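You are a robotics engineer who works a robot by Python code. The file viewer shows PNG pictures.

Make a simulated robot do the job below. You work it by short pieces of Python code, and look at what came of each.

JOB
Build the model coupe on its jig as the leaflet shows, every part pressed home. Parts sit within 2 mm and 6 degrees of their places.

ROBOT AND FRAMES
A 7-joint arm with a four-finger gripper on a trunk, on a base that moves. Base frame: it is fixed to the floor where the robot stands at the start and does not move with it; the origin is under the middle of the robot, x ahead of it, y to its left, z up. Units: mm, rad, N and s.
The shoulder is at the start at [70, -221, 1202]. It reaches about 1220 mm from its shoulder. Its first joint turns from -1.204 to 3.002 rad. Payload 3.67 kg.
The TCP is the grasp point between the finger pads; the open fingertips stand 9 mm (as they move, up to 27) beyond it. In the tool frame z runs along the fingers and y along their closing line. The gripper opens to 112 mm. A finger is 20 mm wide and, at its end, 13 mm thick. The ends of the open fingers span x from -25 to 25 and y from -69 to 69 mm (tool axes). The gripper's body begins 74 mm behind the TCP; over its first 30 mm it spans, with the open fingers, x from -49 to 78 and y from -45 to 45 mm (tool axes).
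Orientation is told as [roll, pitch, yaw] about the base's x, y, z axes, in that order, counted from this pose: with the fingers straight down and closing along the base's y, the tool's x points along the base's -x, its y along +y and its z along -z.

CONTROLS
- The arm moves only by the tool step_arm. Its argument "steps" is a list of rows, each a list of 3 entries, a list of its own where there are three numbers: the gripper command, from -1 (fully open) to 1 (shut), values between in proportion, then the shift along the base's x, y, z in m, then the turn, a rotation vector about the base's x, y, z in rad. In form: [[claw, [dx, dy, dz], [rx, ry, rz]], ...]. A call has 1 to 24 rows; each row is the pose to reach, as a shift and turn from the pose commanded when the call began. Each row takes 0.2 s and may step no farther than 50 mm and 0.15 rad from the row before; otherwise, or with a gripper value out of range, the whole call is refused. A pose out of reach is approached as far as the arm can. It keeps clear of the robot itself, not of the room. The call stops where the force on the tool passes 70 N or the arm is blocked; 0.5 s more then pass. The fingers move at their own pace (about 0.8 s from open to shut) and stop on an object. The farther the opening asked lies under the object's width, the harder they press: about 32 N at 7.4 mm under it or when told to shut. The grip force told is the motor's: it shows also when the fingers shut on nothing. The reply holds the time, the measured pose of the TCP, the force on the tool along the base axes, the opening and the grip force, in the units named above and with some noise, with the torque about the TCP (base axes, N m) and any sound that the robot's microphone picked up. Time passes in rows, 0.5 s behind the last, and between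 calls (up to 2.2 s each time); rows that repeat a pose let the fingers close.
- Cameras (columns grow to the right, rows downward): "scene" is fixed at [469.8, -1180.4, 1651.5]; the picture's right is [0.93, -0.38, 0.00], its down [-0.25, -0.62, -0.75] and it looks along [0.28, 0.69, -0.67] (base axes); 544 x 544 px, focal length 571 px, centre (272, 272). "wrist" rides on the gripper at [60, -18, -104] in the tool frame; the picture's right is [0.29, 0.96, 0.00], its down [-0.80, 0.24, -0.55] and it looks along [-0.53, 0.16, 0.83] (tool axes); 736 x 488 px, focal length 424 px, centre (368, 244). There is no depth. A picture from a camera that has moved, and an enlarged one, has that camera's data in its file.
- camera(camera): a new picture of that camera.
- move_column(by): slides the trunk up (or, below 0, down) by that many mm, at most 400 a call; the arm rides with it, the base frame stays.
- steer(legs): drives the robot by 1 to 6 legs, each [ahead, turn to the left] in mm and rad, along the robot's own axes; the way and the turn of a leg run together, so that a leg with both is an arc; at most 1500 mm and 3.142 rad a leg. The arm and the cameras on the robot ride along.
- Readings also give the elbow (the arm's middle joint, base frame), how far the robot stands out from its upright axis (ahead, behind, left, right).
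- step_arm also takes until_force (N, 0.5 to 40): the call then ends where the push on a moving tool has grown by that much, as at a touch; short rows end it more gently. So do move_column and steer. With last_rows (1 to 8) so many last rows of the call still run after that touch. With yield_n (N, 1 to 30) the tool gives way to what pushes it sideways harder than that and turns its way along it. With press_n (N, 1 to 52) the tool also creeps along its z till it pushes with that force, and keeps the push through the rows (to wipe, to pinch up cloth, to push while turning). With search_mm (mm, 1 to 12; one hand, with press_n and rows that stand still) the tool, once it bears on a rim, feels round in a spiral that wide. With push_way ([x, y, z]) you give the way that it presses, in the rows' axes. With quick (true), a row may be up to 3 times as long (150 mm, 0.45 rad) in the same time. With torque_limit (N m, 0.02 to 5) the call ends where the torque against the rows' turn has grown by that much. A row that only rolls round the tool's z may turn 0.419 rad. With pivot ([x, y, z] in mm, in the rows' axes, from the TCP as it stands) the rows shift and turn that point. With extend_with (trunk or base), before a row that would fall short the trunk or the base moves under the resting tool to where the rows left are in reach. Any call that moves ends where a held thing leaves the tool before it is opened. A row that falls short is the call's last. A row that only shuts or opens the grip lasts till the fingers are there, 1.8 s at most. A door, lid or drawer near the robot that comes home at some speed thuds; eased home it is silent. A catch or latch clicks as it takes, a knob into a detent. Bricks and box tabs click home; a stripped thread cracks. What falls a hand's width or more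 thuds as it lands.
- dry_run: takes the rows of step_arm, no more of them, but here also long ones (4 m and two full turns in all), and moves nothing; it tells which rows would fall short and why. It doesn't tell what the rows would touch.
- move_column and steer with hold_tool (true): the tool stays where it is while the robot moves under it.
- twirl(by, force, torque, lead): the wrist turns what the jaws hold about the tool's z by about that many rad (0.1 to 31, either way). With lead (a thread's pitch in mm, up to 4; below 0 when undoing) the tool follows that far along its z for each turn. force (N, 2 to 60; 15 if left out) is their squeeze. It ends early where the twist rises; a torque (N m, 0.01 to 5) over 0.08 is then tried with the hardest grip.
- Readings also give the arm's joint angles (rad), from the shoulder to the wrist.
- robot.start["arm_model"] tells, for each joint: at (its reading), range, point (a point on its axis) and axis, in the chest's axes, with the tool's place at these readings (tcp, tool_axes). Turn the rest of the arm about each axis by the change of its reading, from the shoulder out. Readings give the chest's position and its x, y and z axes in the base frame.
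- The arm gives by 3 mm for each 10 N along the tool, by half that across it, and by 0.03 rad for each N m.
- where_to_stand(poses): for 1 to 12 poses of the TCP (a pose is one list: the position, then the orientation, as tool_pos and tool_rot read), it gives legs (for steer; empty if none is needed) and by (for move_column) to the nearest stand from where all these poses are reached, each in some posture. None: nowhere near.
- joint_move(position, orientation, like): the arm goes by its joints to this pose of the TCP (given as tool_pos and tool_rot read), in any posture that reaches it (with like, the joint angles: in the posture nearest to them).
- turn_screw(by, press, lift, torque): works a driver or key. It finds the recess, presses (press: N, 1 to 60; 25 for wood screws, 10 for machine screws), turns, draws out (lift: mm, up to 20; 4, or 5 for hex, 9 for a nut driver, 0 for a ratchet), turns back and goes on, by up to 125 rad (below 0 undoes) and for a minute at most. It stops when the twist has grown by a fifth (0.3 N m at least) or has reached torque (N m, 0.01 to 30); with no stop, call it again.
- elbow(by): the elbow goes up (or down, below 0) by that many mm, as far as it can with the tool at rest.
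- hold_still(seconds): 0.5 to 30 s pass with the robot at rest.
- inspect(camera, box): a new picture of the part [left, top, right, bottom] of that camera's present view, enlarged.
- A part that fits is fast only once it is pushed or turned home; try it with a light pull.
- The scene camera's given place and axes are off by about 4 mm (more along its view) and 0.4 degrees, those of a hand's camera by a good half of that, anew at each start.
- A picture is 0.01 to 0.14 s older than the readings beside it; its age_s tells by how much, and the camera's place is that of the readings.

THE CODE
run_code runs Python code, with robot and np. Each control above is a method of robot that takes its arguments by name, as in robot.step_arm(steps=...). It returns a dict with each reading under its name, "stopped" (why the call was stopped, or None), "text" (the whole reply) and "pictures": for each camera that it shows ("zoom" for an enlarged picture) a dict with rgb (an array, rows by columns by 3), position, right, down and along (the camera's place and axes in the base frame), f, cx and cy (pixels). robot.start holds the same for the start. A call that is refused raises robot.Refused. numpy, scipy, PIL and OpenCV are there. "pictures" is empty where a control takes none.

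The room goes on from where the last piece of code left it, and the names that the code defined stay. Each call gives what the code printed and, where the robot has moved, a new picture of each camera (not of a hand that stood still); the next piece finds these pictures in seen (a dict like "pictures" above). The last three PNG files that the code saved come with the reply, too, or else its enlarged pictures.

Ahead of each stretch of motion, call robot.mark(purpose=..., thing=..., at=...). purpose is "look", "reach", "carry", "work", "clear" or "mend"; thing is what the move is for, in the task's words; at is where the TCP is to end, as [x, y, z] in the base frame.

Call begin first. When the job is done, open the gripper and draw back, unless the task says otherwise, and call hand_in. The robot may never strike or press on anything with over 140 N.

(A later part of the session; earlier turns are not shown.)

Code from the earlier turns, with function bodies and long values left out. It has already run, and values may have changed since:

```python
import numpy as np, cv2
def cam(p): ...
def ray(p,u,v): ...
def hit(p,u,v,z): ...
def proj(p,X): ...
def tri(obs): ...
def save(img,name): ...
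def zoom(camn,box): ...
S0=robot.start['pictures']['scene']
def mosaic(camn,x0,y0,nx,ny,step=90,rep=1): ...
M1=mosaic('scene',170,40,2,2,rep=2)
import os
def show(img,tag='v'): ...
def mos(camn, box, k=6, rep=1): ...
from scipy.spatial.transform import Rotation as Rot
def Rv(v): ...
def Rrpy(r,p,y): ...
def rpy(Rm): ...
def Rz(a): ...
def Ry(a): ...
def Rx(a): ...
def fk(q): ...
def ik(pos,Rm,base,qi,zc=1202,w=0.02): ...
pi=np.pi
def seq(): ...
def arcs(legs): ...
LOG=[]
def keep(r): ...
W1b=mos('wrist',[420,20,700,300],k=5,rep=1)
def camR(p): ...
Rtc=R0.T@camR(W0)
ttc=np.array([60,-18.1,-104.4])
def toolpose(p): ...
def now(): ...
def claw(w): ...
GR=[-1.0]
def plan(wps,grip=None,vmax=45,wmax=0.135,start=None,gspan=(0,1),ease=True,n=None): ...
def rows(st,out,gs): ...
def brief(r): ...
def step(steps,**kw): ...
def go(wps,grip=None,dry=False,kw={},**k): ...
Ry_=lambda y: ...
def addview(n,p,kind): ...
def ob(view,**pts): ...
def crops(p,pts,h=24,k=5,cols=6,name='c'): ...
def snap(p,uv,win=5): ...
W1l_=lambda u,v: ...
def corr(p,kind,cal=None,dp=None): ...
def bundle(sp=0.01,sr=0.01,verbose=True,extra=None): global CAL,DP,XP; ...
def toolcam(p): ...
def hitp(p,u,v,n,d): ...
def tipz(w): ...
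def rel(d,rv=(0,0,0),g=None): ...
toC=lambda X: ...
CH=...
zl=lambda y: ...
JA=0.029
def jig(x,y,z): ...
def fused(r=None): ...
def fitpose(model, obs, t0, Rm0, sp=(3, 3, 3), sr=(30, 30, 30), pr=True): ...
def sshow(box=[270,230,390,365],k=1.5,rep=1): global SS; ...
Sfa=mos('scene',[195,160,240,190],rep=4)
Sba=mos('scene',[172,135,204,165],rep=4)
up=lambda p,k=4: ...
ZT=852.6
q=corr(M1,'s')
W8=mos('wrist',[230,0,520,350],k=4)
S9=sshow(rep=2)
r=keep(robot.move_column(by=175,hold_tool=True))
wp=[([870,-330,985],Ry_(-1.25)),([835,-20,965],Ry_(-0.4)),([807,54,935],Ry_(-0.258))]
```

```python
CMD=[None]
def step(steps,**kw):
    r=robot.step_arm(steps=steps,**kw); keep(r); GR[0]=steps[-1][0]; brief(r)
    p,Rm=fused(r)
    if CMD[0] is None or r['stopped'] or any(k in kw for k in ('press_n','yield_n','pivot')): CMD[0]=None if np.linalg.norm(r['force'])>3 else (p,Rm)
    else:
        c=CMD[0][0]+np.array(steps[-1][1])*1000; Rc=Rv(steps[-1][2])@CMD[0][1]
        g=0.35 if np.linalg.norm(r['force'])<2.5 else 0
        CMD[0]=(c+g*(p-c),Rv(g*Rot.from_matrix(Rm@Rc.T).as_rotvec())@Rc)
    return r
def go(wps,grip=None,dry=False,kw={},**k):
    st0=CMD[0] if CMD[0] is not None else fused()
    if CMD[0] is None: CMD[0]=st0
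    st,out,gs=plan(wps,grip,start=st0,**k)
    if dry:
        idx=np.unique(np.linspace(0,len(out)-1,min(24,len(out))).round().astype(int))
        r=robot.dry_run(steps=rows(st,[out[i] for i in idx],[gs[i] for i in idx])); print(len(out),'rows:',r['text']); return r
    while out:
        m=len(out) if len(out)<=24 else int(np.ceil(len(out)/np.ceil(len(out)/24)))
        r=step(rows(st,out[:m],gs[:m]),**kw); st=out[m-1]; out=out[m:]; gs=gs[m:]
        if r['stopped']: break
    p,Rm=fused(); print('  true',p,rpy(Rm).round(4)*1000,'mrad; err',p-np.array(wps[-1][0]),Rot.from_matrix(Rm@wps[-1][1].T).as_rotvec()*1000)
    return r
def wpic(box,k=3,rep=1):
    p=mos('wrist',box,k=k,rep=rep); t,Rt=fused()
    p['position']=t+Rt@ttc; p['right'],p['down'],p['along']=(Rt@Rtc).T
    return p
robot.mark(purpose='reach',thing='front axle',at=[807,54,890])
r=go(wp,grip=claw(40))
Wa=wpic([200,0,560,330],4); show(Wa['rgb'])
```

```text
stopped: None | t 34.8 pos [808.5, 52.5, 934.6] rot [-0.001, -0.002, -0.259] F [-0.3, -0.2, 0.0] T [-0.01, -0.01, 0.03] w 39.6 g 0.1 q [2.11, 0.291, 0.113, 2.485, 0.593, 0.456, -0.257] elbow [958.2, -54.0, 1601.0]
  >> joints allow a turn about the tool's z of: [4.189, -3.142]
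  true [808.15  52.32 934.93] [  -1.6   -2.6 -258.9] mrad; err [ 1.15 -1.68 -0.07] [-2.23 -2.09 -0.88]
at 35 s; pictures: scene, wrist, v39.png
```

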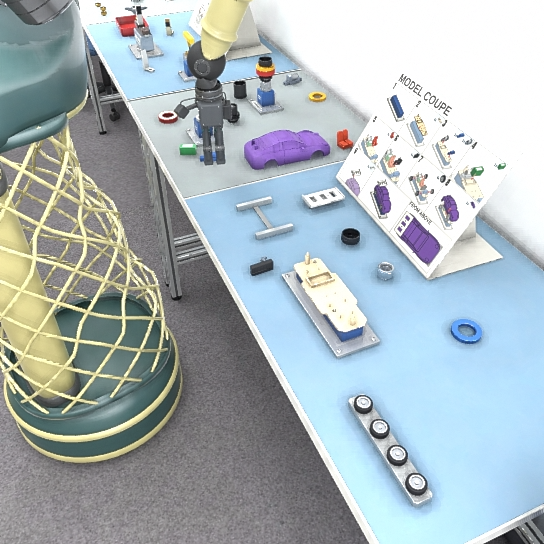

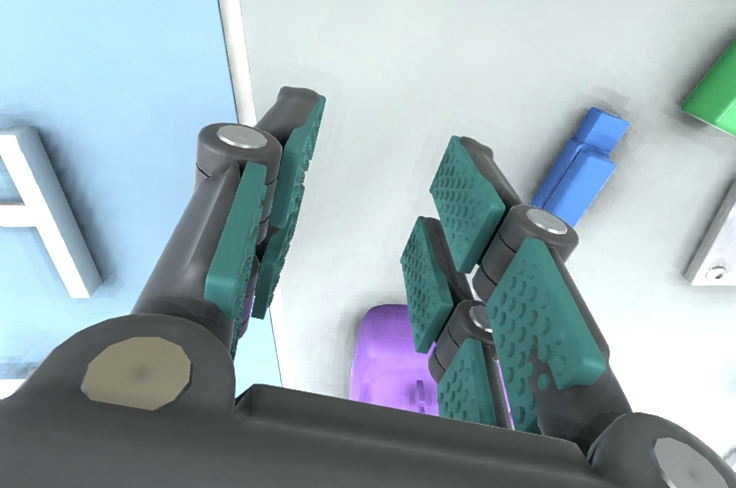

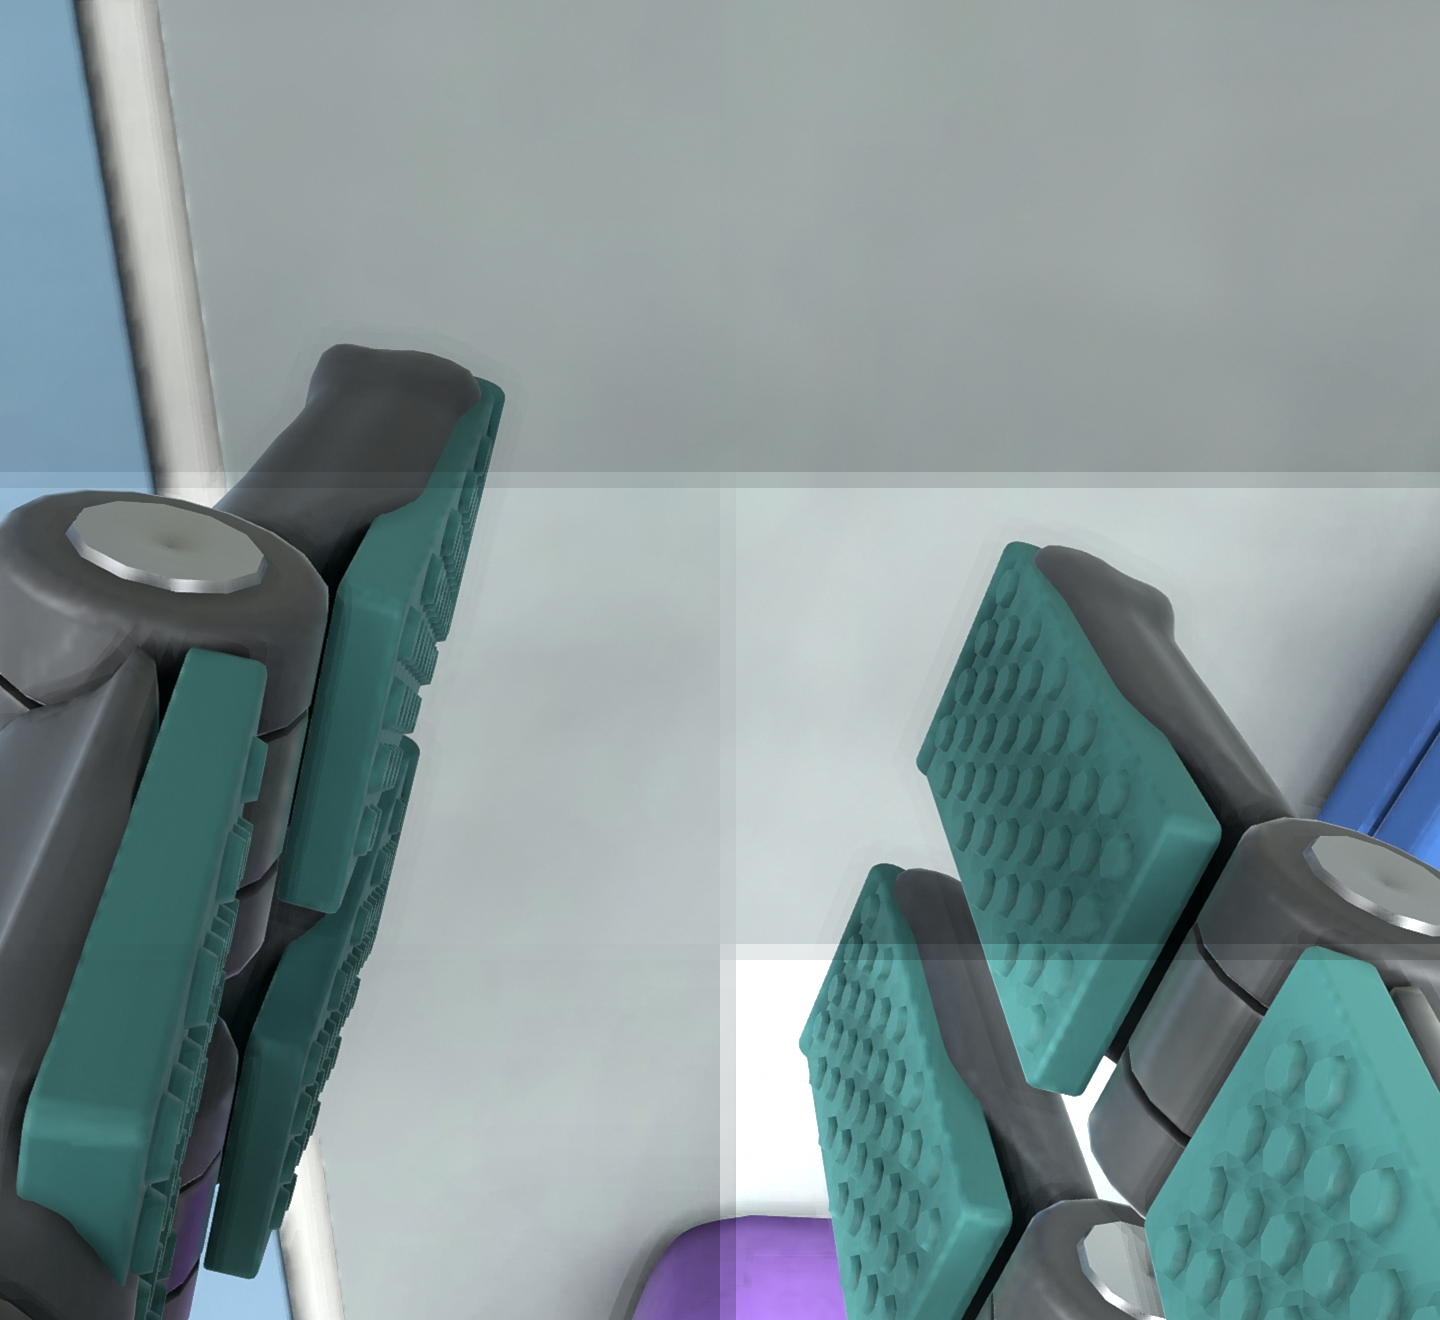

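```python
Wa=wpic([510,20,736,300],5); show(Wa['rgb'])
q=corr(W1b,'w'); q1=corr(M1,'s')
print(tri([(q,657,364),(q1,649,755)]), tri([(q,357,738),(q1,839,718)]))
```

```text
(array([980.48,  50.68, 852.71]), [array([ 0.8, -0.3]), array([0.3, 0.1])]) (array([1073.1 ,   49.86,  851.14]), [array([ 1.7, -1. ]), array([0.9, 0.1])])
at 35 s; pictures: v40.png
```

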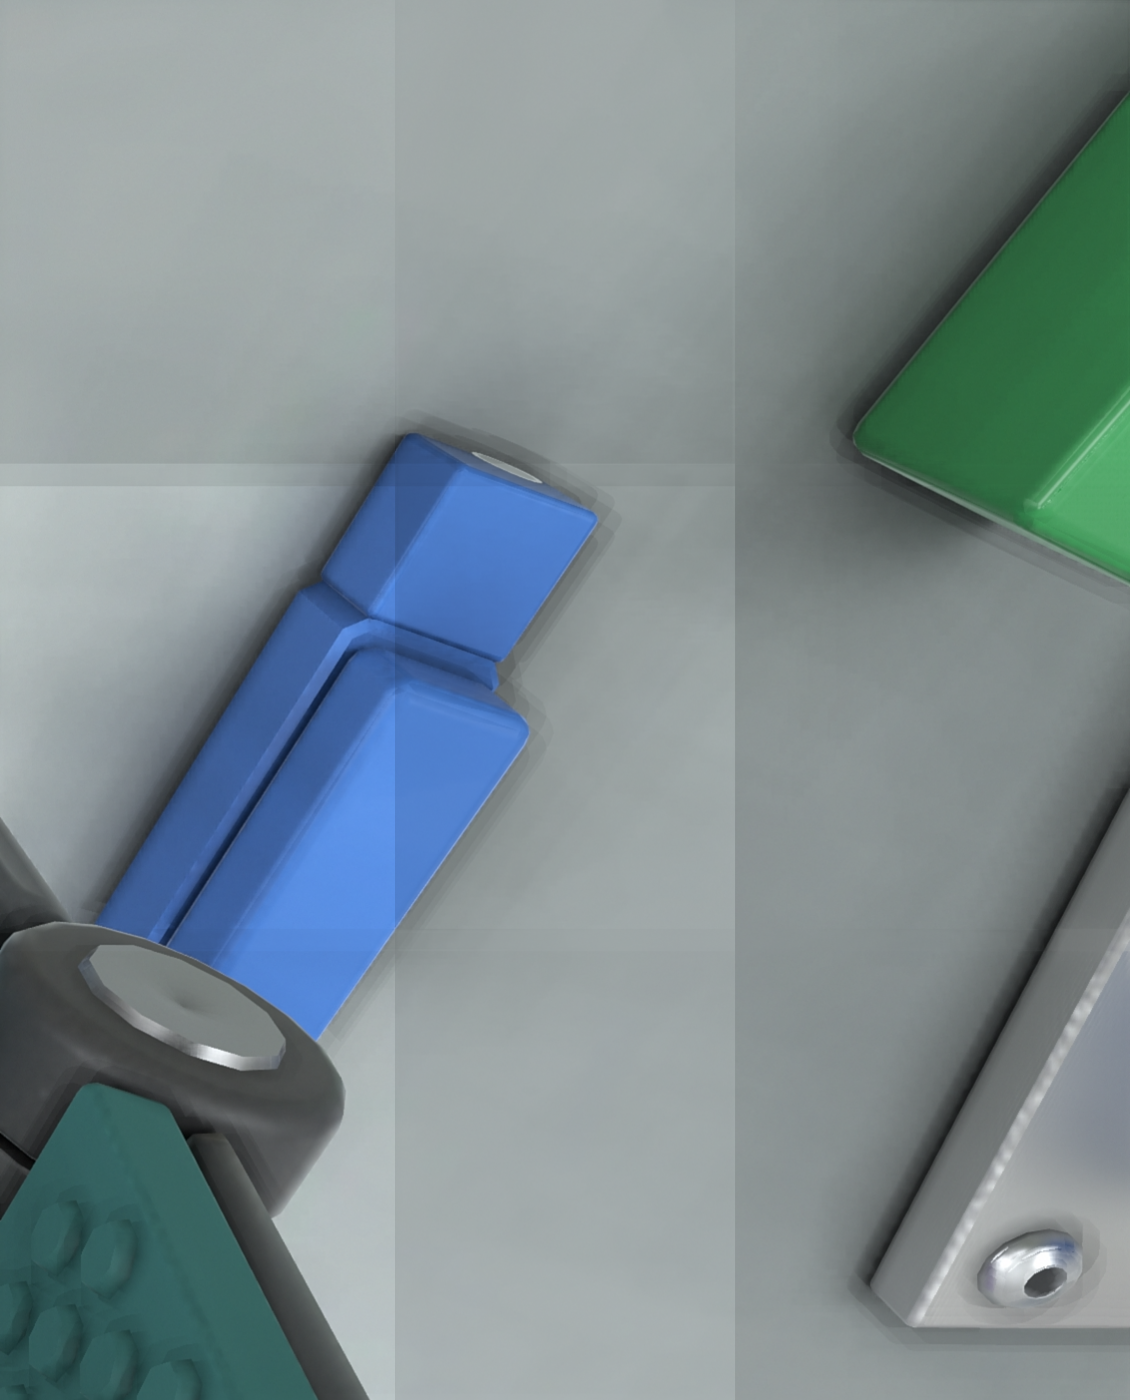

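```python
w=corr(robot.camera(camera='wrist')['pictures']['wrist'],'w'); print(w['position'],w['along'],w['right'])
print('axle pred',proj(w,[807,54,865]),'pegR',proj(w,XP['pegR']))
qa=corr(Wa,'w'); print(qa['position'],qa['f'],qa['cx'],qa['cy'])
print('axle corner on table',hit(qa,408,433,ZT),'batt',hit(qa,853,440,ZT),'plate',hit(qa,872,1285,ZT))
print('scene: plate corner',hit(corr(M1,'s'),160,643,ZT), 'tcp proj',proj(corr(S0,'s'),[808,52,908]))
print(tri([(qa,408,433),(corr(Sfa,'s'),184/4,504/4)]))
print(Sfa['f'],Sfa['cx'],Sfa['cy'],M1['cx'],M1['cy'])
sshow([170,100,260,200],k=2);
```

```text
[ 745.21   51.34 1039.34] [ 0.55  0.02 -0.83] [-0.03  1.   -0.  ]
axle pred [370.6  137.67] pegR [425.88 415.05]
[ 745.61   51.45 1039.04] 2122.0 -710.0 1120.0
axle corner on table [794.6  149.71 852.6 ] batt [793.94 188.49 852.6 ] plate [885.43 231.33 852.6 ]
scene: plate corner [807.71 229.96 852.6 ] tcp proj [214.65 160.11]
(array([812.82, 197.61, 761.73]), [array([ 14.5, -45. ]), array([11. , -3.7])])
3426.6000000000004 462.0 672.0 612.0 1392.0
at 35 s; pictures: v41.png
```

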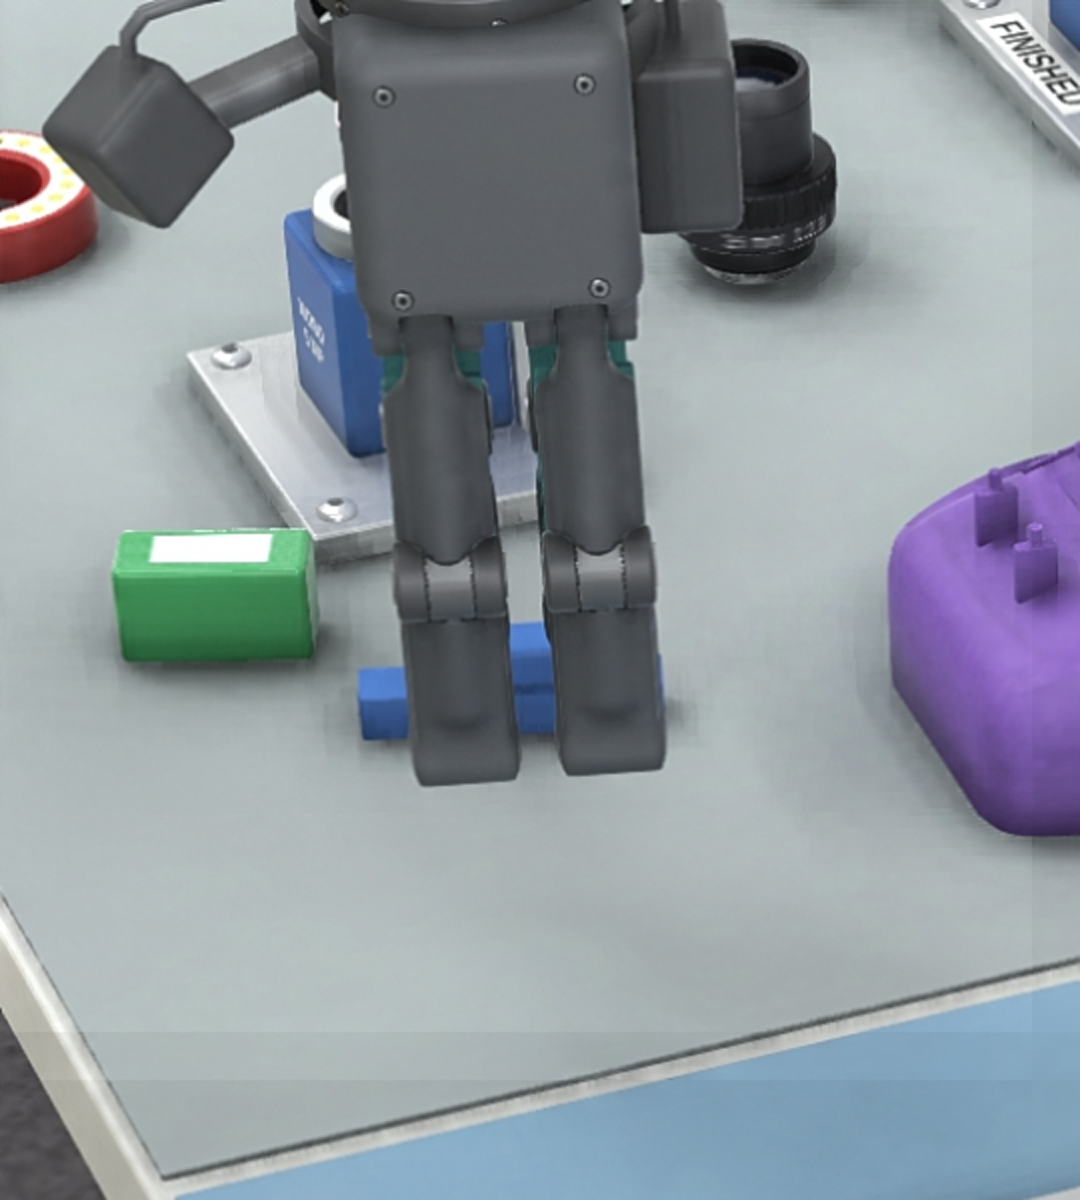

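```python
Sn=robot.camera(camera='scene')['pictures']['scene']
a=cv2.resize(S0['rgb'][40:400,150:510],None,fx=2,fy=2,interpolation=cv2.INTER_CUBIC); b=cv2.resize(Sn['rgb'][40:400,150:510],None,fx=2,fy=2,interpolation=cv2.INTER_CUBIC); c=cv2.resize(seen['scene']['rgb'][40:400,150:510],None,fx=2,fy=2,interpolation=cv2.INTER_CUBIC)
show(np.hstack([a,b,c]))
print(LOG[-1]['text'])
Sfa2=mos('scene',[190,145,235,175],rep=4); show(up(Sfa2))
print(os.listdir('pics')[-5:])
```

```text
time: 34.8
tool_pos: [808.5, 52.5, 934.6]
tool_rot: [-0.001, -0.002, -0.259]
force: [-0.3, -0.2, 0.0]
torque: [-0.01, -0.01, 0.03]
width: 39.6
grip_force: 0.1
joint angles: [2.11, 0.291, 0.113, 2.485, 0.593, 0.456, -0.257]
elbow: [958.2, -54.0, 1601.0]
joints allow a turn about the tool's z of: [4.189, -3.142]
trunk travel left (down, up): [-825.0, 15.0]
robot x, y, heading: [367.2, 188.7, 0.225]
stands out: [601.0, 280.0, 300.0, 443.0]
chest position: [372.0, 188.3, 1376.1]
chest axes: [[0.9748, 0.2233, -0.0002], [-0.2233, 0.9748, 0.0004], [0.0003, -0.0003, 1.0]]
['131_zoom.json', '363_scene.json', '331_zoom.png', '346_zoom.json', '031_zoom.png']
at 35 s; pictures: v43.png
```

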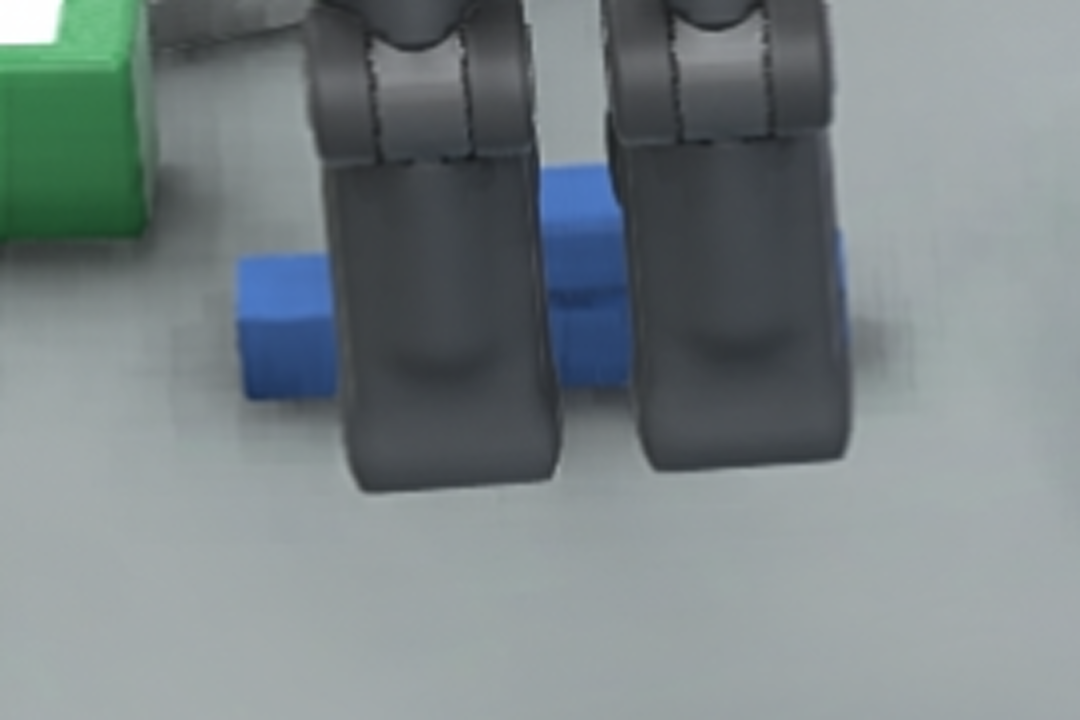

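View /workdir/runs/start0/v42.png

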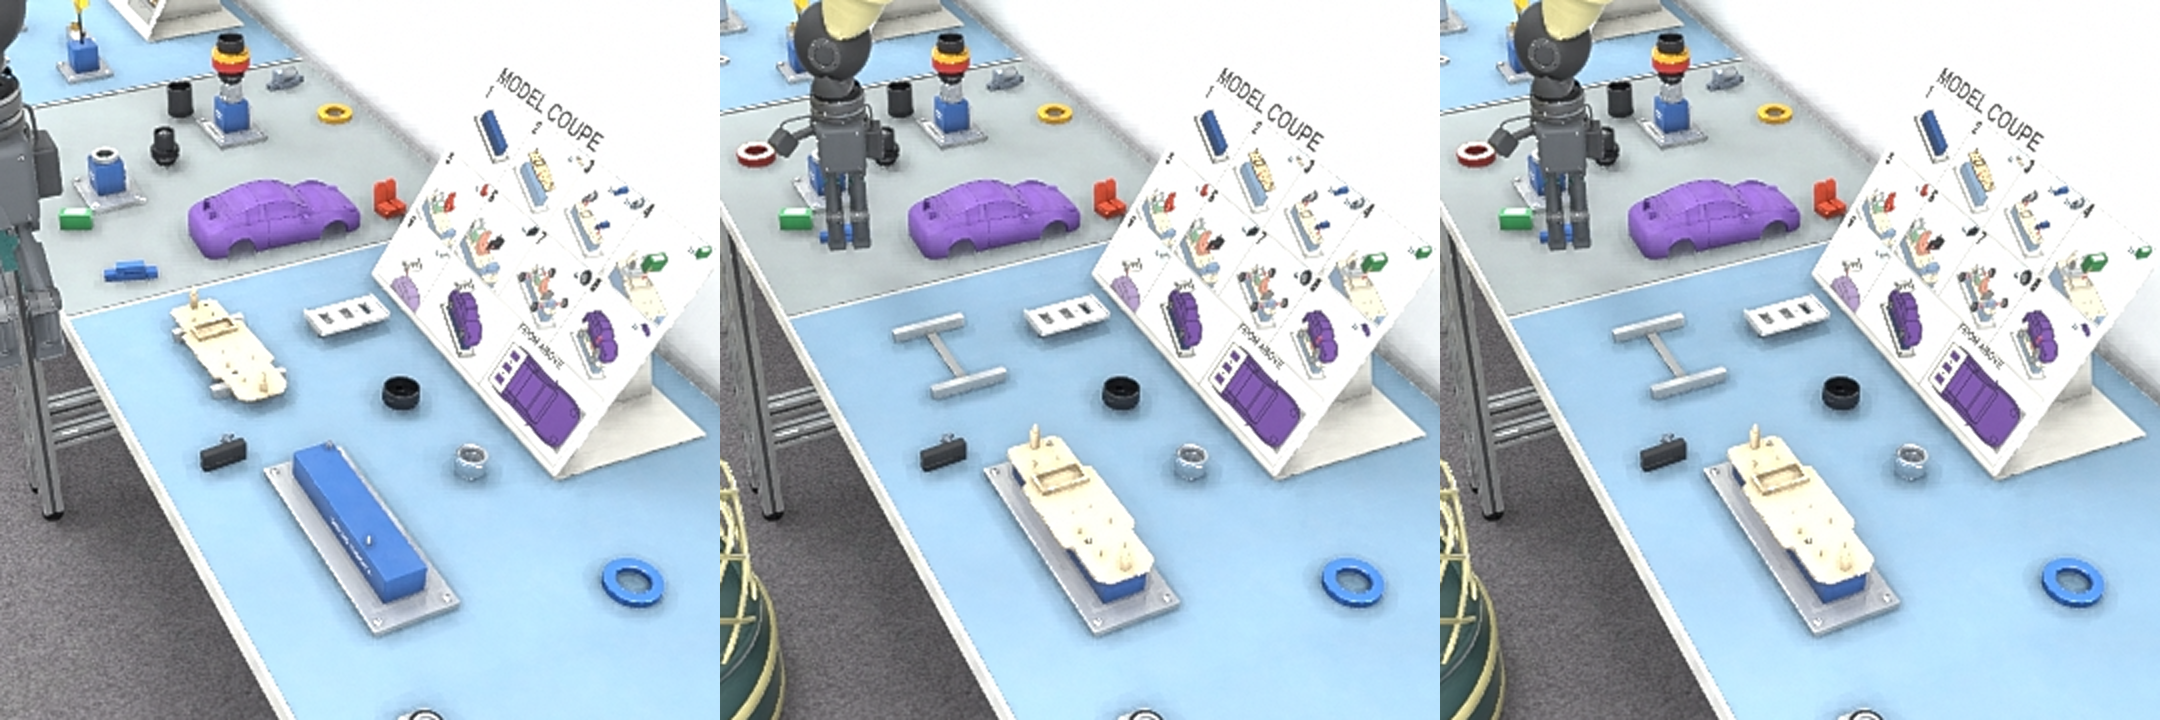

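```python
b1=hit(qa,303,588,ZT); b2=hit(qa,97,917,ZT); a_=np.arctan2(*(b2-b1)[1::-1]); print(b1,b2,a_)
c0=hit(qa,406,432,ZT); 
for h in (11,12,13,14): print(h,hit(qa,462,467,ZT+h),hit(qa,597,516,ZT+h),hit(corr(Sfa2,'s'),238/4,257/4,ZT+h),hit(corr(Sfa2,'s'),239/4,320/4,ZT+h))
print(c0,hit(corr(Sfa2,'s'),246/4,400/4,ZT))
t1=hit(qa,528,735,ZT+23); t2=hit(qa,318,1038,ZT+23); print(np.arctan2(*(t2-t1)[1::-1]))
cen=c0+Rz(a_)@[33.7,6.5,0]; print(cen)
robot.mark(purpose='mend',thing='front axle',at=[*map(float,cen[:2]),892])
r=go([([cen[0]-3,cen[1]-12,932],Ry_(a_)),([cen[0],cen[1],915],Ry_(a_))],grip=claw(36),vmax=30)
Wa2=wpic([290,40,480,300],5); show(Wa2['rgb'])
```

```text
[808.61 144.71 852.6 ] [842.51 134.25 852.6 ] -0.29926813152392073
11 [794.31 149.24 863.6 ] [797.97 161.85 863.6 ] [798.22 162.66 863.6 ] [794.39 149.34 863.6 ]
12 [794.03 148.69 864.6 ] [797.67 161.22 864.6 ] [797.81 160.96 864.6 ] [793.98 147.65 864.6 ]
13 [793.75 148.13 865.6 ] [797.37 160.6  865.6 ] [797.4  159.25 865.6 ] [793.57 145.97 865.6 ]
14 [793.47 147.57 866.6 ] [797.07 159.97 866.6 ] [796.98 157.55 866.6 ] [793.17 144.28 866.6 ]
[794.52 149.51 852.6 ] [794.61 150.75 852.6 ]
-0.2810854541866886
[828.64 145.78 852.6 ]
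  stopped: None | t 36.2 pos [828.1, 145.3, 915.5] rot [-0.001, -0.004, -0.3] F [1.0, 0.0, 0.3] T [0.01, 0.02, 0.02] w 36.4 g 0.0 q [2.059, 0.119, 0.258, 2.374, 0.78, 0.412, -0.194] elbow [961.7, 44.5, 1588.3]
  >> joints allow a turn about the tool's z of: [4.014, -2.967]
  true [828.09 144.76 915.11] [  -0.2   -4.5 -300.4] mrad; err [-0.55 -1.02  0.11] [-1.49 -4.25 -1.09]
at 36 s; pictures: scene, wrist, v44.png
```

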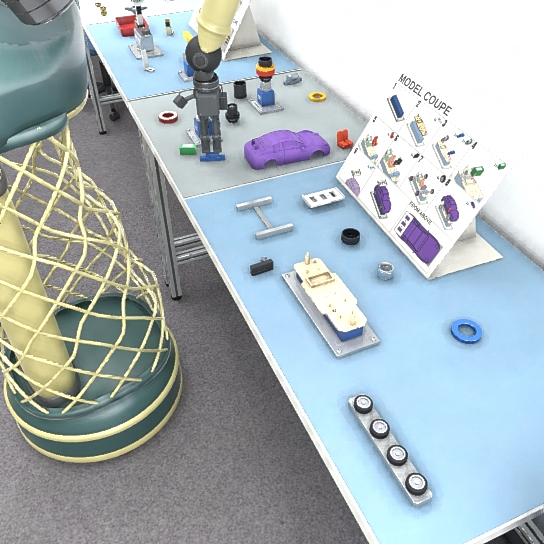

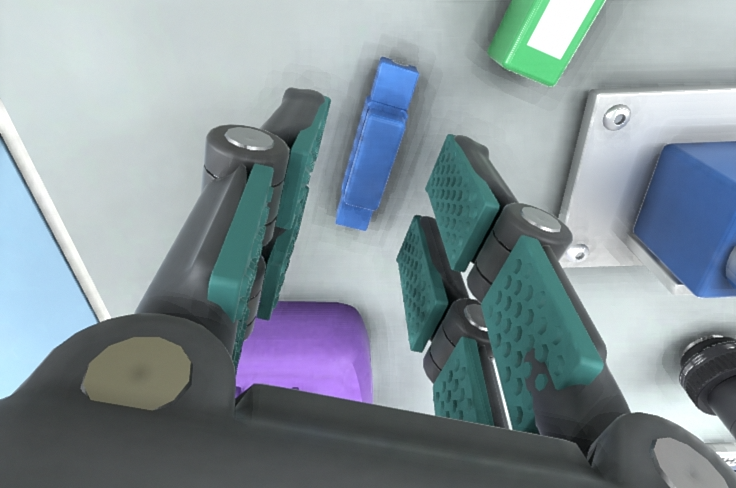

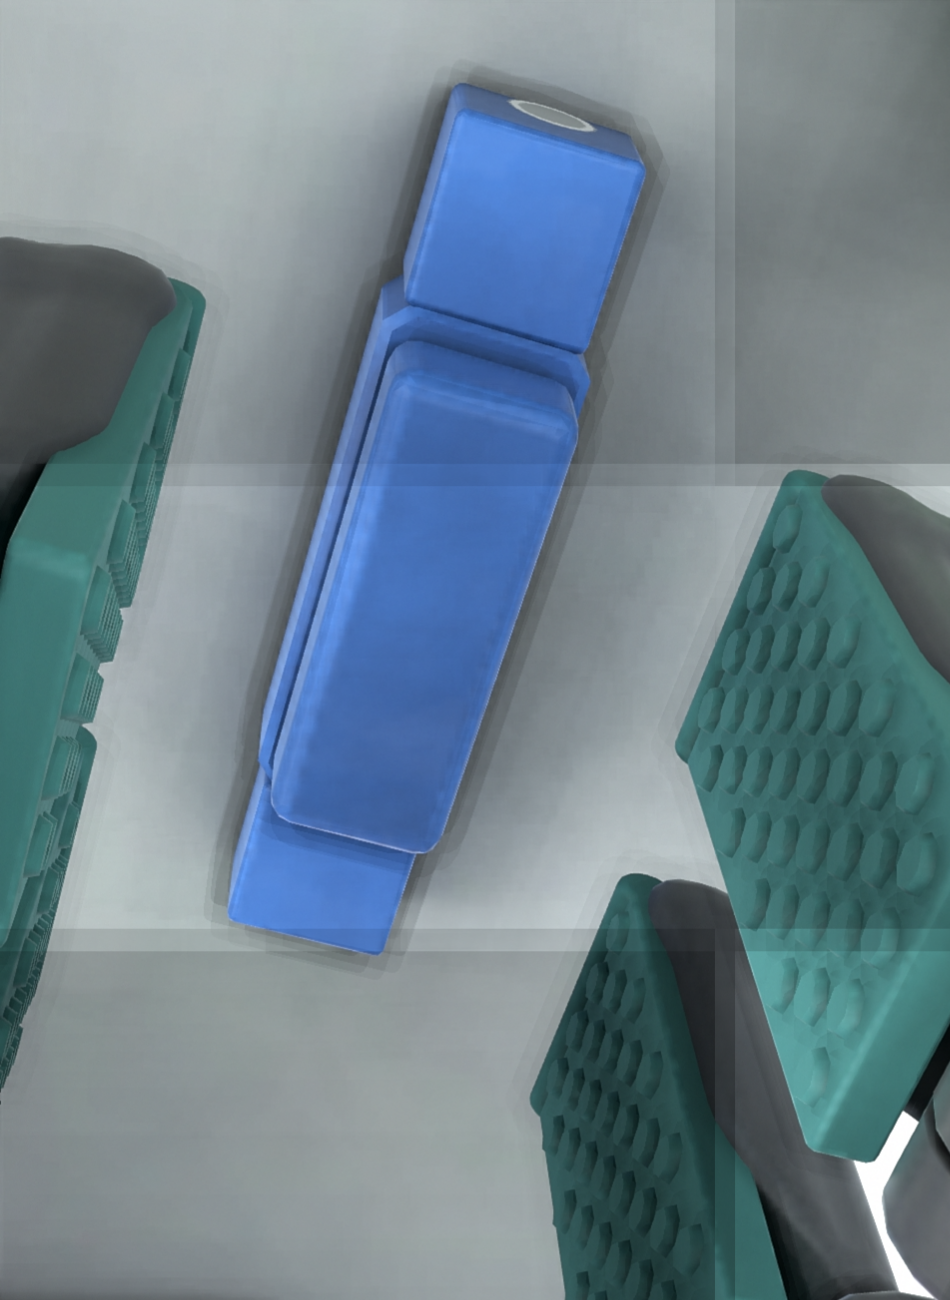

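```python
Sfa2=mos('scene',[190,145,235,175],rep=4); show(up(Sfa2))
qb=corr(Wa2,'w'); qs=corr(Sfa2,'s')
print(tri([(qb,455,110),(qa,462,467),(qs,239/4,320/4)]),tri([(qb,646,165),(qa,597,516),(qs,238/4,257/4)]),tri([(qb,457,83),(qa,406,432),(qs,246/4,400/4)]))
print(tri([(qb,386,381),(qa,400,678)]),tri([(qb,583,425),(qa,533,726)]),tri([(qb,552,115),(qa,507,468)]))
E=np.array([hit(qb,*uv,ZT+11.3) for uv in ((455,110),(646,165),(228,920),(382,956))]); print(E,E.mean(0),np.linalg.norm(E[0]-E[1]),np.linalg.norm(E[0]-E[2]),np.arctan2(*((E[2]+E[3]-E[0]-E[1])[1::-1])))
for h in (20,21,22,23):
    T=np.array([hit(qb,*uv,ZT+h) for uv in ((386,378),(583,425),(268,819),(438,859))]); print(h,T.mean(0),np.linalg.norm(T[0]-T[1]),np.linalg.norm(T[0]-T[2]))
B=np.array([hit(qb,*uv,ZT+10.5) for uv in ((384,326),(590,378))]); print(np.linalg.norm(B[0]-B[1]))
# front post heights
print([ (k,CH[k]) for k in ('postF',)])
q8=corr(W8,'w'); q9=corr(S9,'s')
print(tri([(q8,325,1350),(q9,751/1.5,770/1.5)]),tri([(q8,334,1297),(q9,745/1.5,803/1.5)]), 'post dia',76/q8['f']*((jig(0,-90,10)-q8['position'])@q8['along']))
```

```text
(array([794.51, 150.19, 862.81]), [array([-4.2,  3. ]), array([ 6.1, -0. ]), array([-0.1,  0.6])]) (array([798.28, 163.36, 862.68]), [array([-7. ,  3.6]), array([10.7,  0.8]), array([-0.1,  1. ])]) (array([794.55, 150.42, 852.37]), [array([-6.2,  2.1]), array([ 9.2, -0.1]), array([0.1, 0.8])])
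(array([809.96, 145.62, 871.46]), [array([ 0.6, -5. ]), array([-1.2,  4. ])]) (array([814.33, 159.62, 869.19]), [array([-0.1,  0.7]), array([ 0.2, -0.6])]) (array([796.27, 157.62, 855.59]), [array([-0.6,  3.2]), array([ 1.1, -2.5])])
[[794.11 150.44 863.9 ]
 [797.79 163.7  863.9 ]
 [858.47 131.59 863.9 ]
 [862.2  144.68 863.9 ]] [828.14 147.6  863.9 ] 13.76016062446881 67.06195594400205 -0.2860855242032854
20 [828.7  147.56 872.6 ] 14.151861155396437 35.6486631587139
21 [828.26 147.55 873.6 ] 14.055247018334699 35.40529129471215
22 [827.83 147.54 874.6 ] 13.958632881272958 35.16191943071029
23 [827.4  147.53 875.6 ] 13.862018744211245 34.91854756670865
15.599942476189987
[('postF', array([ -0.05, -90.12,  21.32]))]
(array([ 869.9 , -568.07,  915.79]), [array([3.1, 2.2]), array([-1.6,  0.6])]) (array([ 869.84, -567.85,  906.3 ]), [array([1.8, 1.3]), array([-0.9,  0.3])]) post dia 10.320898112565763
at 36 s; pictures: v45.png
```

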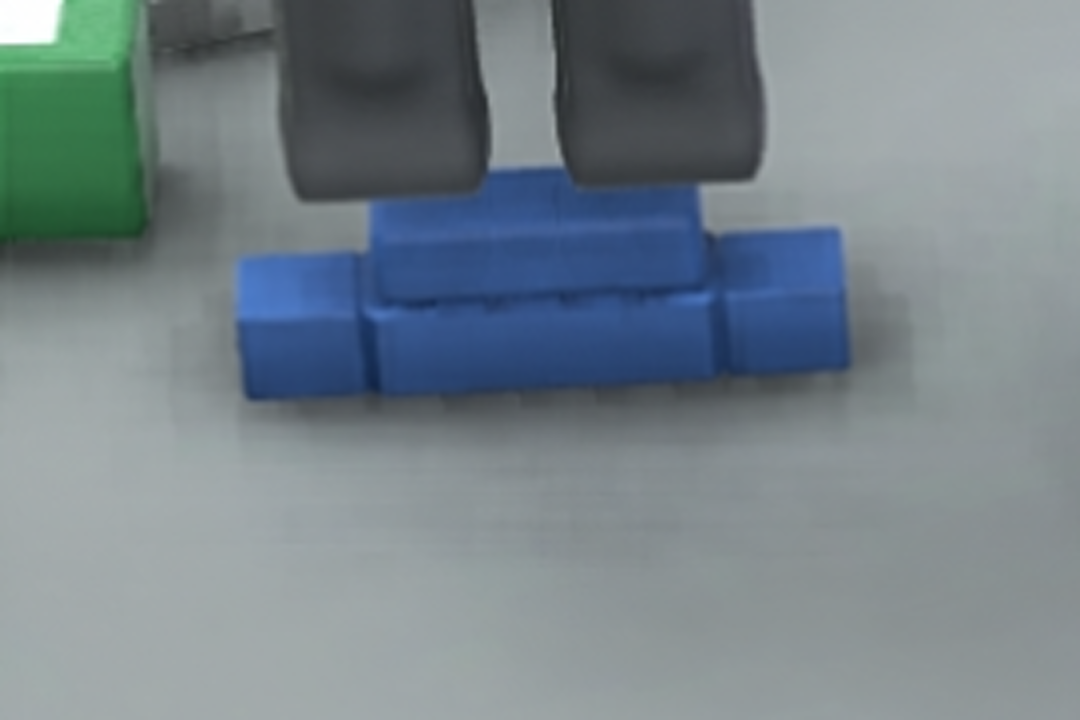

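```python
tc=toolcam(Wa2)
print([hitp(tc,*uv,[0,1,0],36.4/2+0.6).round(1).tolist() for uv in ((790,470),(675,750),(623,874),(530,1100))])
robot.mark(purpose='reach',thing='front axle',at=[828,147,891])
r=go([([828.4,147.4,891.0],Ry_(-0.286))],grip=claw(24),vmax=10)
p,Rm=fused(); d=np.array([828.4,147.3,891.0])-p; d*=0.7
r=step([rel(d,g=claw(16)),rel(d,g=claw(5)),rel(d,g=claw(5))])
Wa3=wpic([290,60,480,340],4); show(Wa3['rgb']); sshow([190,125,235,175],k=3);
```

```text
[[25.5, 18.8, 22.0], [5.9, 18.8, 21.8], [-4.0, 18.8, 22.0], [-23.7, 18.8, 22.0]]
  stopped: None | t 37.3 pos [829.3, 145.9, 892.6] rot [0.002, -0.003, -0.285] F [-0.1, -0.5, 0.0] T [0.01, 0.01, 0.0] w 24.4 g 0.0 q [2.004, 0.126, 0.264, 2.346, 0.747, 0.436, -0.19] elbow [970.9, 45.6, 1561.7]
  >> joints allow a turn about the tool's z of: [4.014, -4.363]
  true [829.17 146.4  892.64] [   2.    -3.5 -284.8] mrad; err [ 0.77 -1.    1.64] [ 0.96 -3.96  1.15]
  stopped: None | t 38.2 pos [828.2, 147.5, 891.2] rot [0.002, -0.003, -0.287] F [0.3, -0.5, 3.9] T [-0.01, 0.0, -0.05] w 14.0 g 24.2 q [2.0, 0.126, 0.265, 2.344, 0.747, 0.438, -0.188] elbow [973.6, 43.5, 1560.1]
  >> mean force: [0.29, -0.24, 3.27]
  >> joints allow a turn about the tool's z of: [4.014, -4.363]
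at 38 s; pictures: scene, wrist, v46.png, v47.png
```

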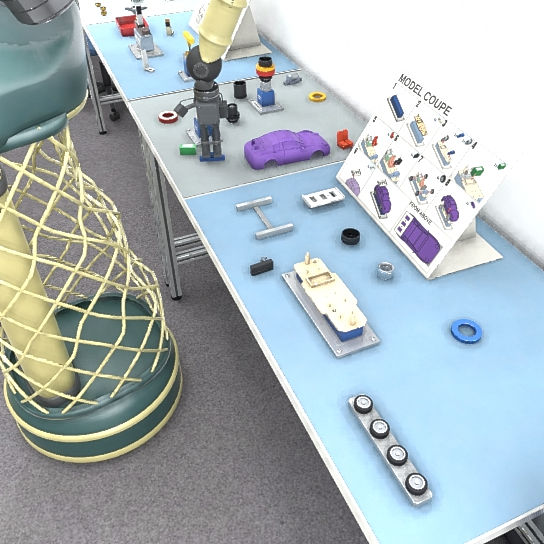

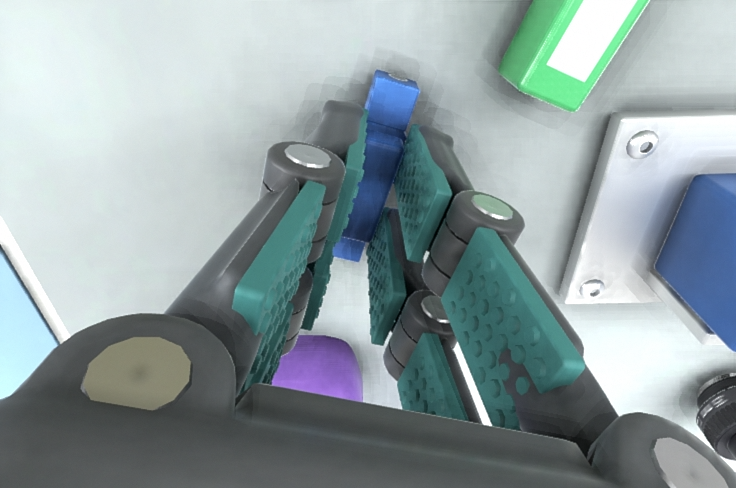

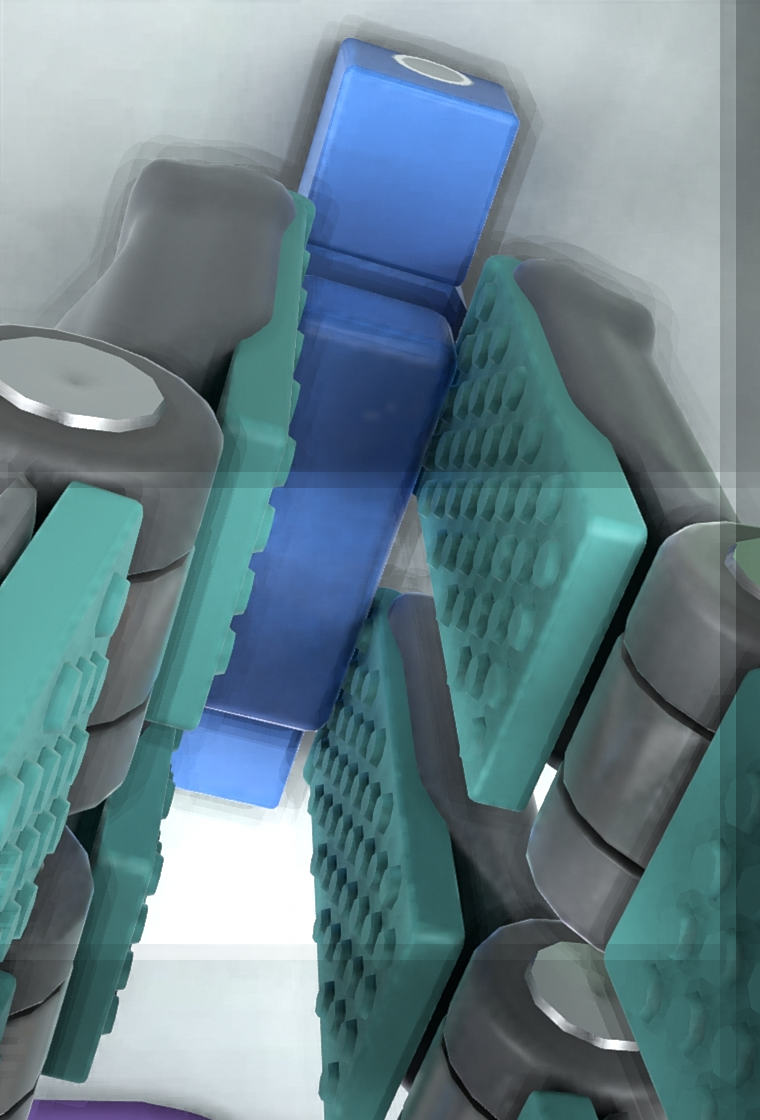

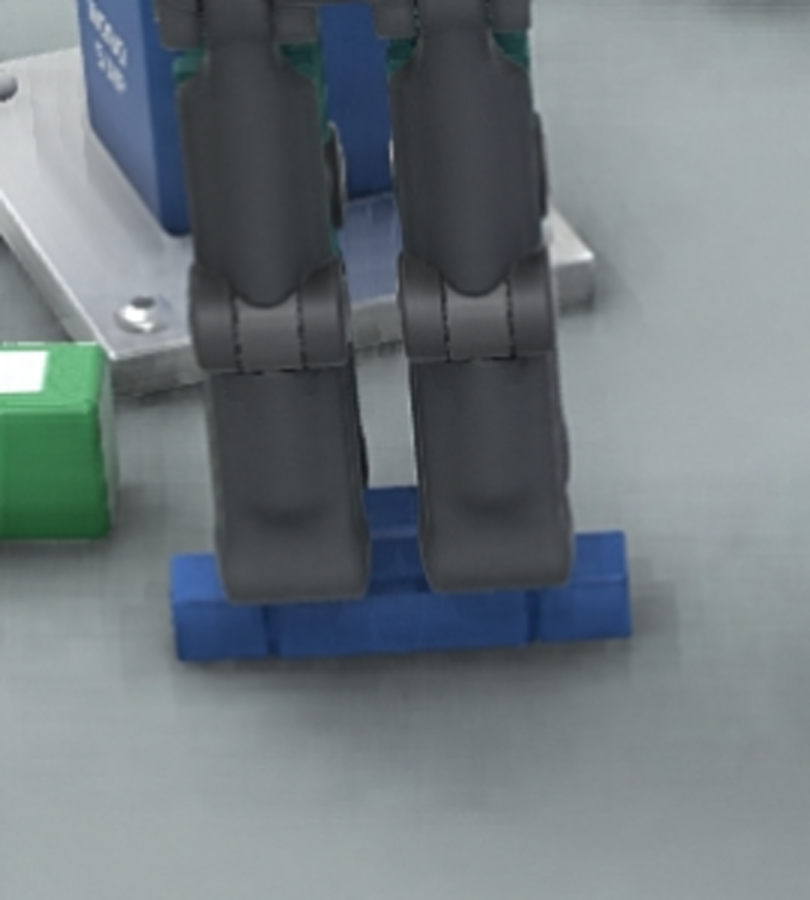

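```python
pg_fa,Rg_fa=fused(); print(pg_fa)
Rlook=Rz(-0.3)@Rx(-1.0)@Ry_(0)
wp=[([830,140,930],Ry_(-0.286)),([850,-40,985],Rz(-0.29)@Rx(-0.4)@Ry_(0)),([860,-300,1060],Rlook)]
CMD[0]=None
r=go(wp,dry=True)
if 'every row' in r['text']:
    robot.mark(purpose='carry',thing='front axle',at=[860,-300,1060])
    GR[0]=1.0
    r=go(wp,grip=1.0)
    p,Rm=fused(); uv=proj(corr(S0,'s'),p+Rm@[0,0,38]); print(uv)
    Su=mos('scene',[uv[0]-30,uv[1]-30,uv[0]+30,uv[1]+20],rep=3); show(up(Su,3))
```

```text
[827.3  147.48 891.1 ]
14 rows: every row is in reach
  stopped: None | t 42.2 pos [861.6, -299.3, 1058.6] rot [-1.0, 0.0, -0.301] F [-0.1, 0.0, 0.0] T [-0.02, -0.01, 0.0] w 14.0 g 24.5 q [2.147, 0.066, -0.459, 2.283, 1.74, 0.646, -1.532] elbow [939.9, 41.1, 1634.1]
  >> joints allow a turn about the tool's z of: [5.411, -1.396]
  true [ 861.22 -299.56 1058.98] [-1001.7    -0.2  -301.4] mrad; err [ 1.22  0.44 -1.02] [-1.69  0.32 -1.38]
[291.93 190.91]
at 42 s; pictures: scene, wrist, v48.png
```

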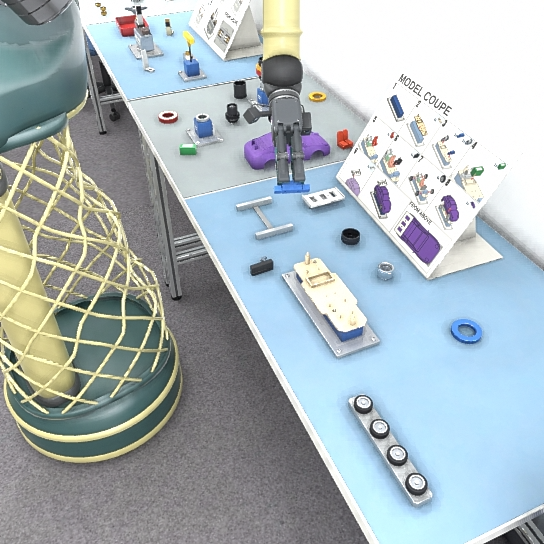

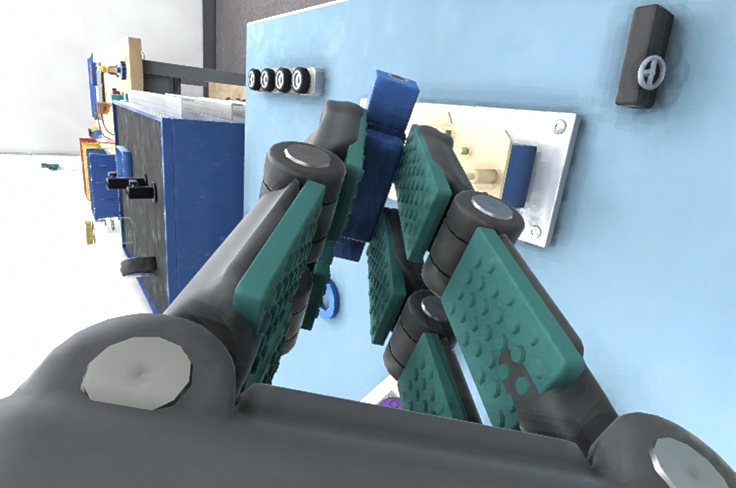

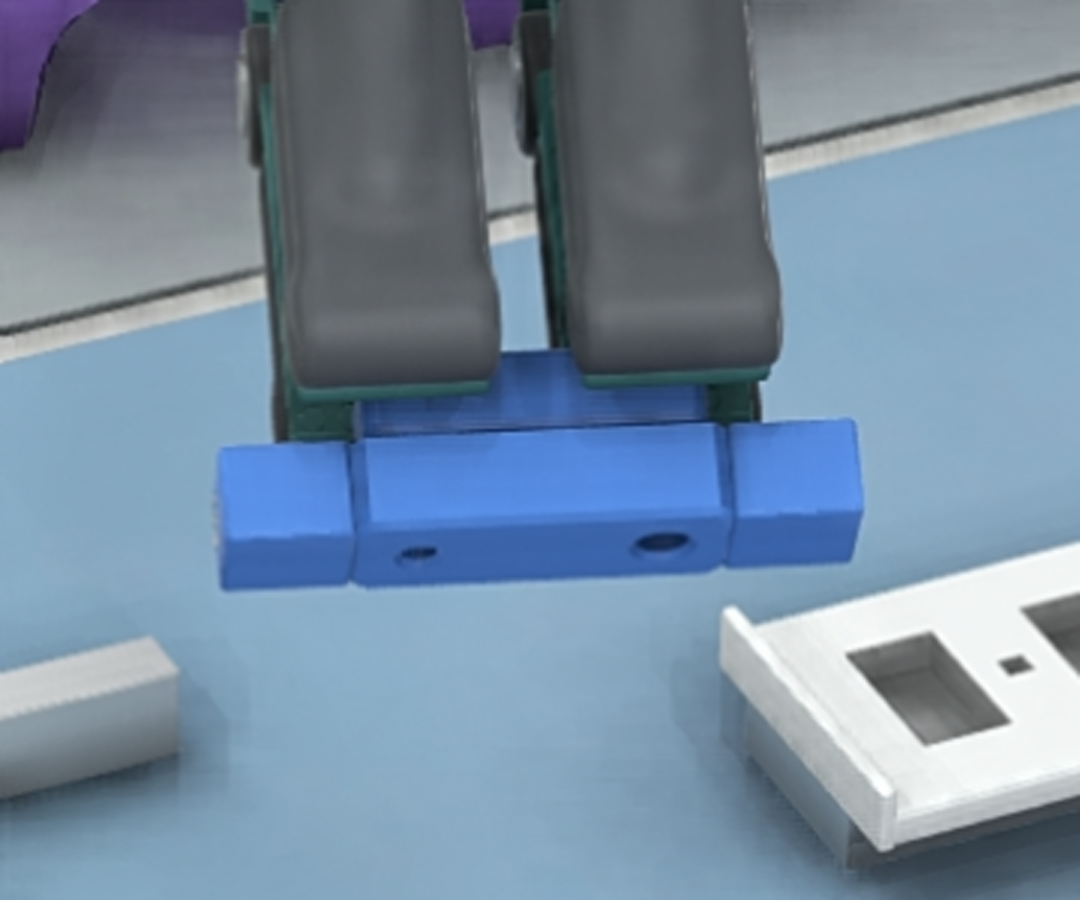

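```python
Wwh=wpic([240,55,335,105],6,rep=2); Wda=wpic([605,0,685,115],6,rep=2); Wjg=wpic([420,90,590,255],5); show(Wjg['rgb'])
Wa4=wpic([290,60,480,340],4)
def tcam(p):
    # any corrected camera expressed in the present tool frame
    t,Rt=fused(); o=dict(p); o['position']=Rt.T@(p['position']-t)
    for k in ('right','down','along'): o[k]=Rt.T@p[k]
    return o
hl,hw,hh=33.6,6.9,10.8
FA={'A':[hl,-hw,-hh],'B':[hl,hw,-hh],'Ab':[hl,-hw,0],'Bb':[hl,hw,0],'C':[-hl,-hw,-hh],'D':[-hl,hw,-hh],'Cb':[-hl,-hw,0],'Db':[-hl,hw,0],'h1':[13,0,0],'h2':[-13,0,0],'hx':[hl,0,-hh/2]}
FA={k:np.array(v,float) for k,v in FA.items()}
ow=dict(A=(344,66),B=(520,120),Ab=(344,37),Bb=(506,87),D=(277,809),hx=(432,70))
os_={k:(u/3,v/3) for k,(u,v) in dict(A=(221,448),Ab=(224,539),Bb=(224,591),C=(856,419),Cb=(864,512),Db=(853,561),h1=(416,555),h2=(662,543)).items()}
tF,RF=fitpose(FA,[(toolcam(Wa4),ow,3)],np.array([0,0,38.5]),np.eye(3),sp=(3,3,1),sr=(10,10,10)); print(tF)
tF2,RF2=fitpose(FA,[(tcam(corr(Su,'s')),os_,1)],np.array([0,0,38.5]),np.eye(3),sp=(3,0.5,3),sr=(10,10,10)); print(tF2)
CZ=3.6
def ch(x,y,z): return jig(x-0.1,y+0.2,z+CZ)
Rp=Ry_(-pi+JA)
wp=[([875,-440,1020],Rz(-1.7)@Ry(0.3)@Ry_(0)),(ch(0,-67.6,75),Rp),(ch(0,-67.6,38.5+11),Rp)]
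go(wp,dry=True)
```

```text
d [ 0.42  0.44  0.66 -0.61  1.85 -2.44] sd [0.22 0.18 0.64 9.05 8.2  4.16] res [ 0.6 -0.4  0.1 -0.2 -0.2 -0.8  0.3 -0.3 -0.1  0.4 -0.8  2. ]
[ 0.42  0.44 39.16]
d [-0.12 -0.11  1.03 -3.84  6.88  6.36] sd [0.14 0.5  0.26 9.53 5.4  9.29] res [ 0.5 -1.   1.7  0.1  0.1  0.2 -1.1 -0.8 -1.  -0.6 -1.5  0.6  1.2  0.6  0.2  0.8]
[-0.12 -0.11 39.53]
25 rows: would fall short: row 13, 14, 15, 16 (row 13: joint 1, 5 at its end (1 is at the shoulder); short by 5.0 mm and 0.052 rad; another posture of the arm reaches the last pose; with extend_with the robot looks for a place from which the rows are in reach)
at 42 s; pictures: scene, wrist, v49.png
```

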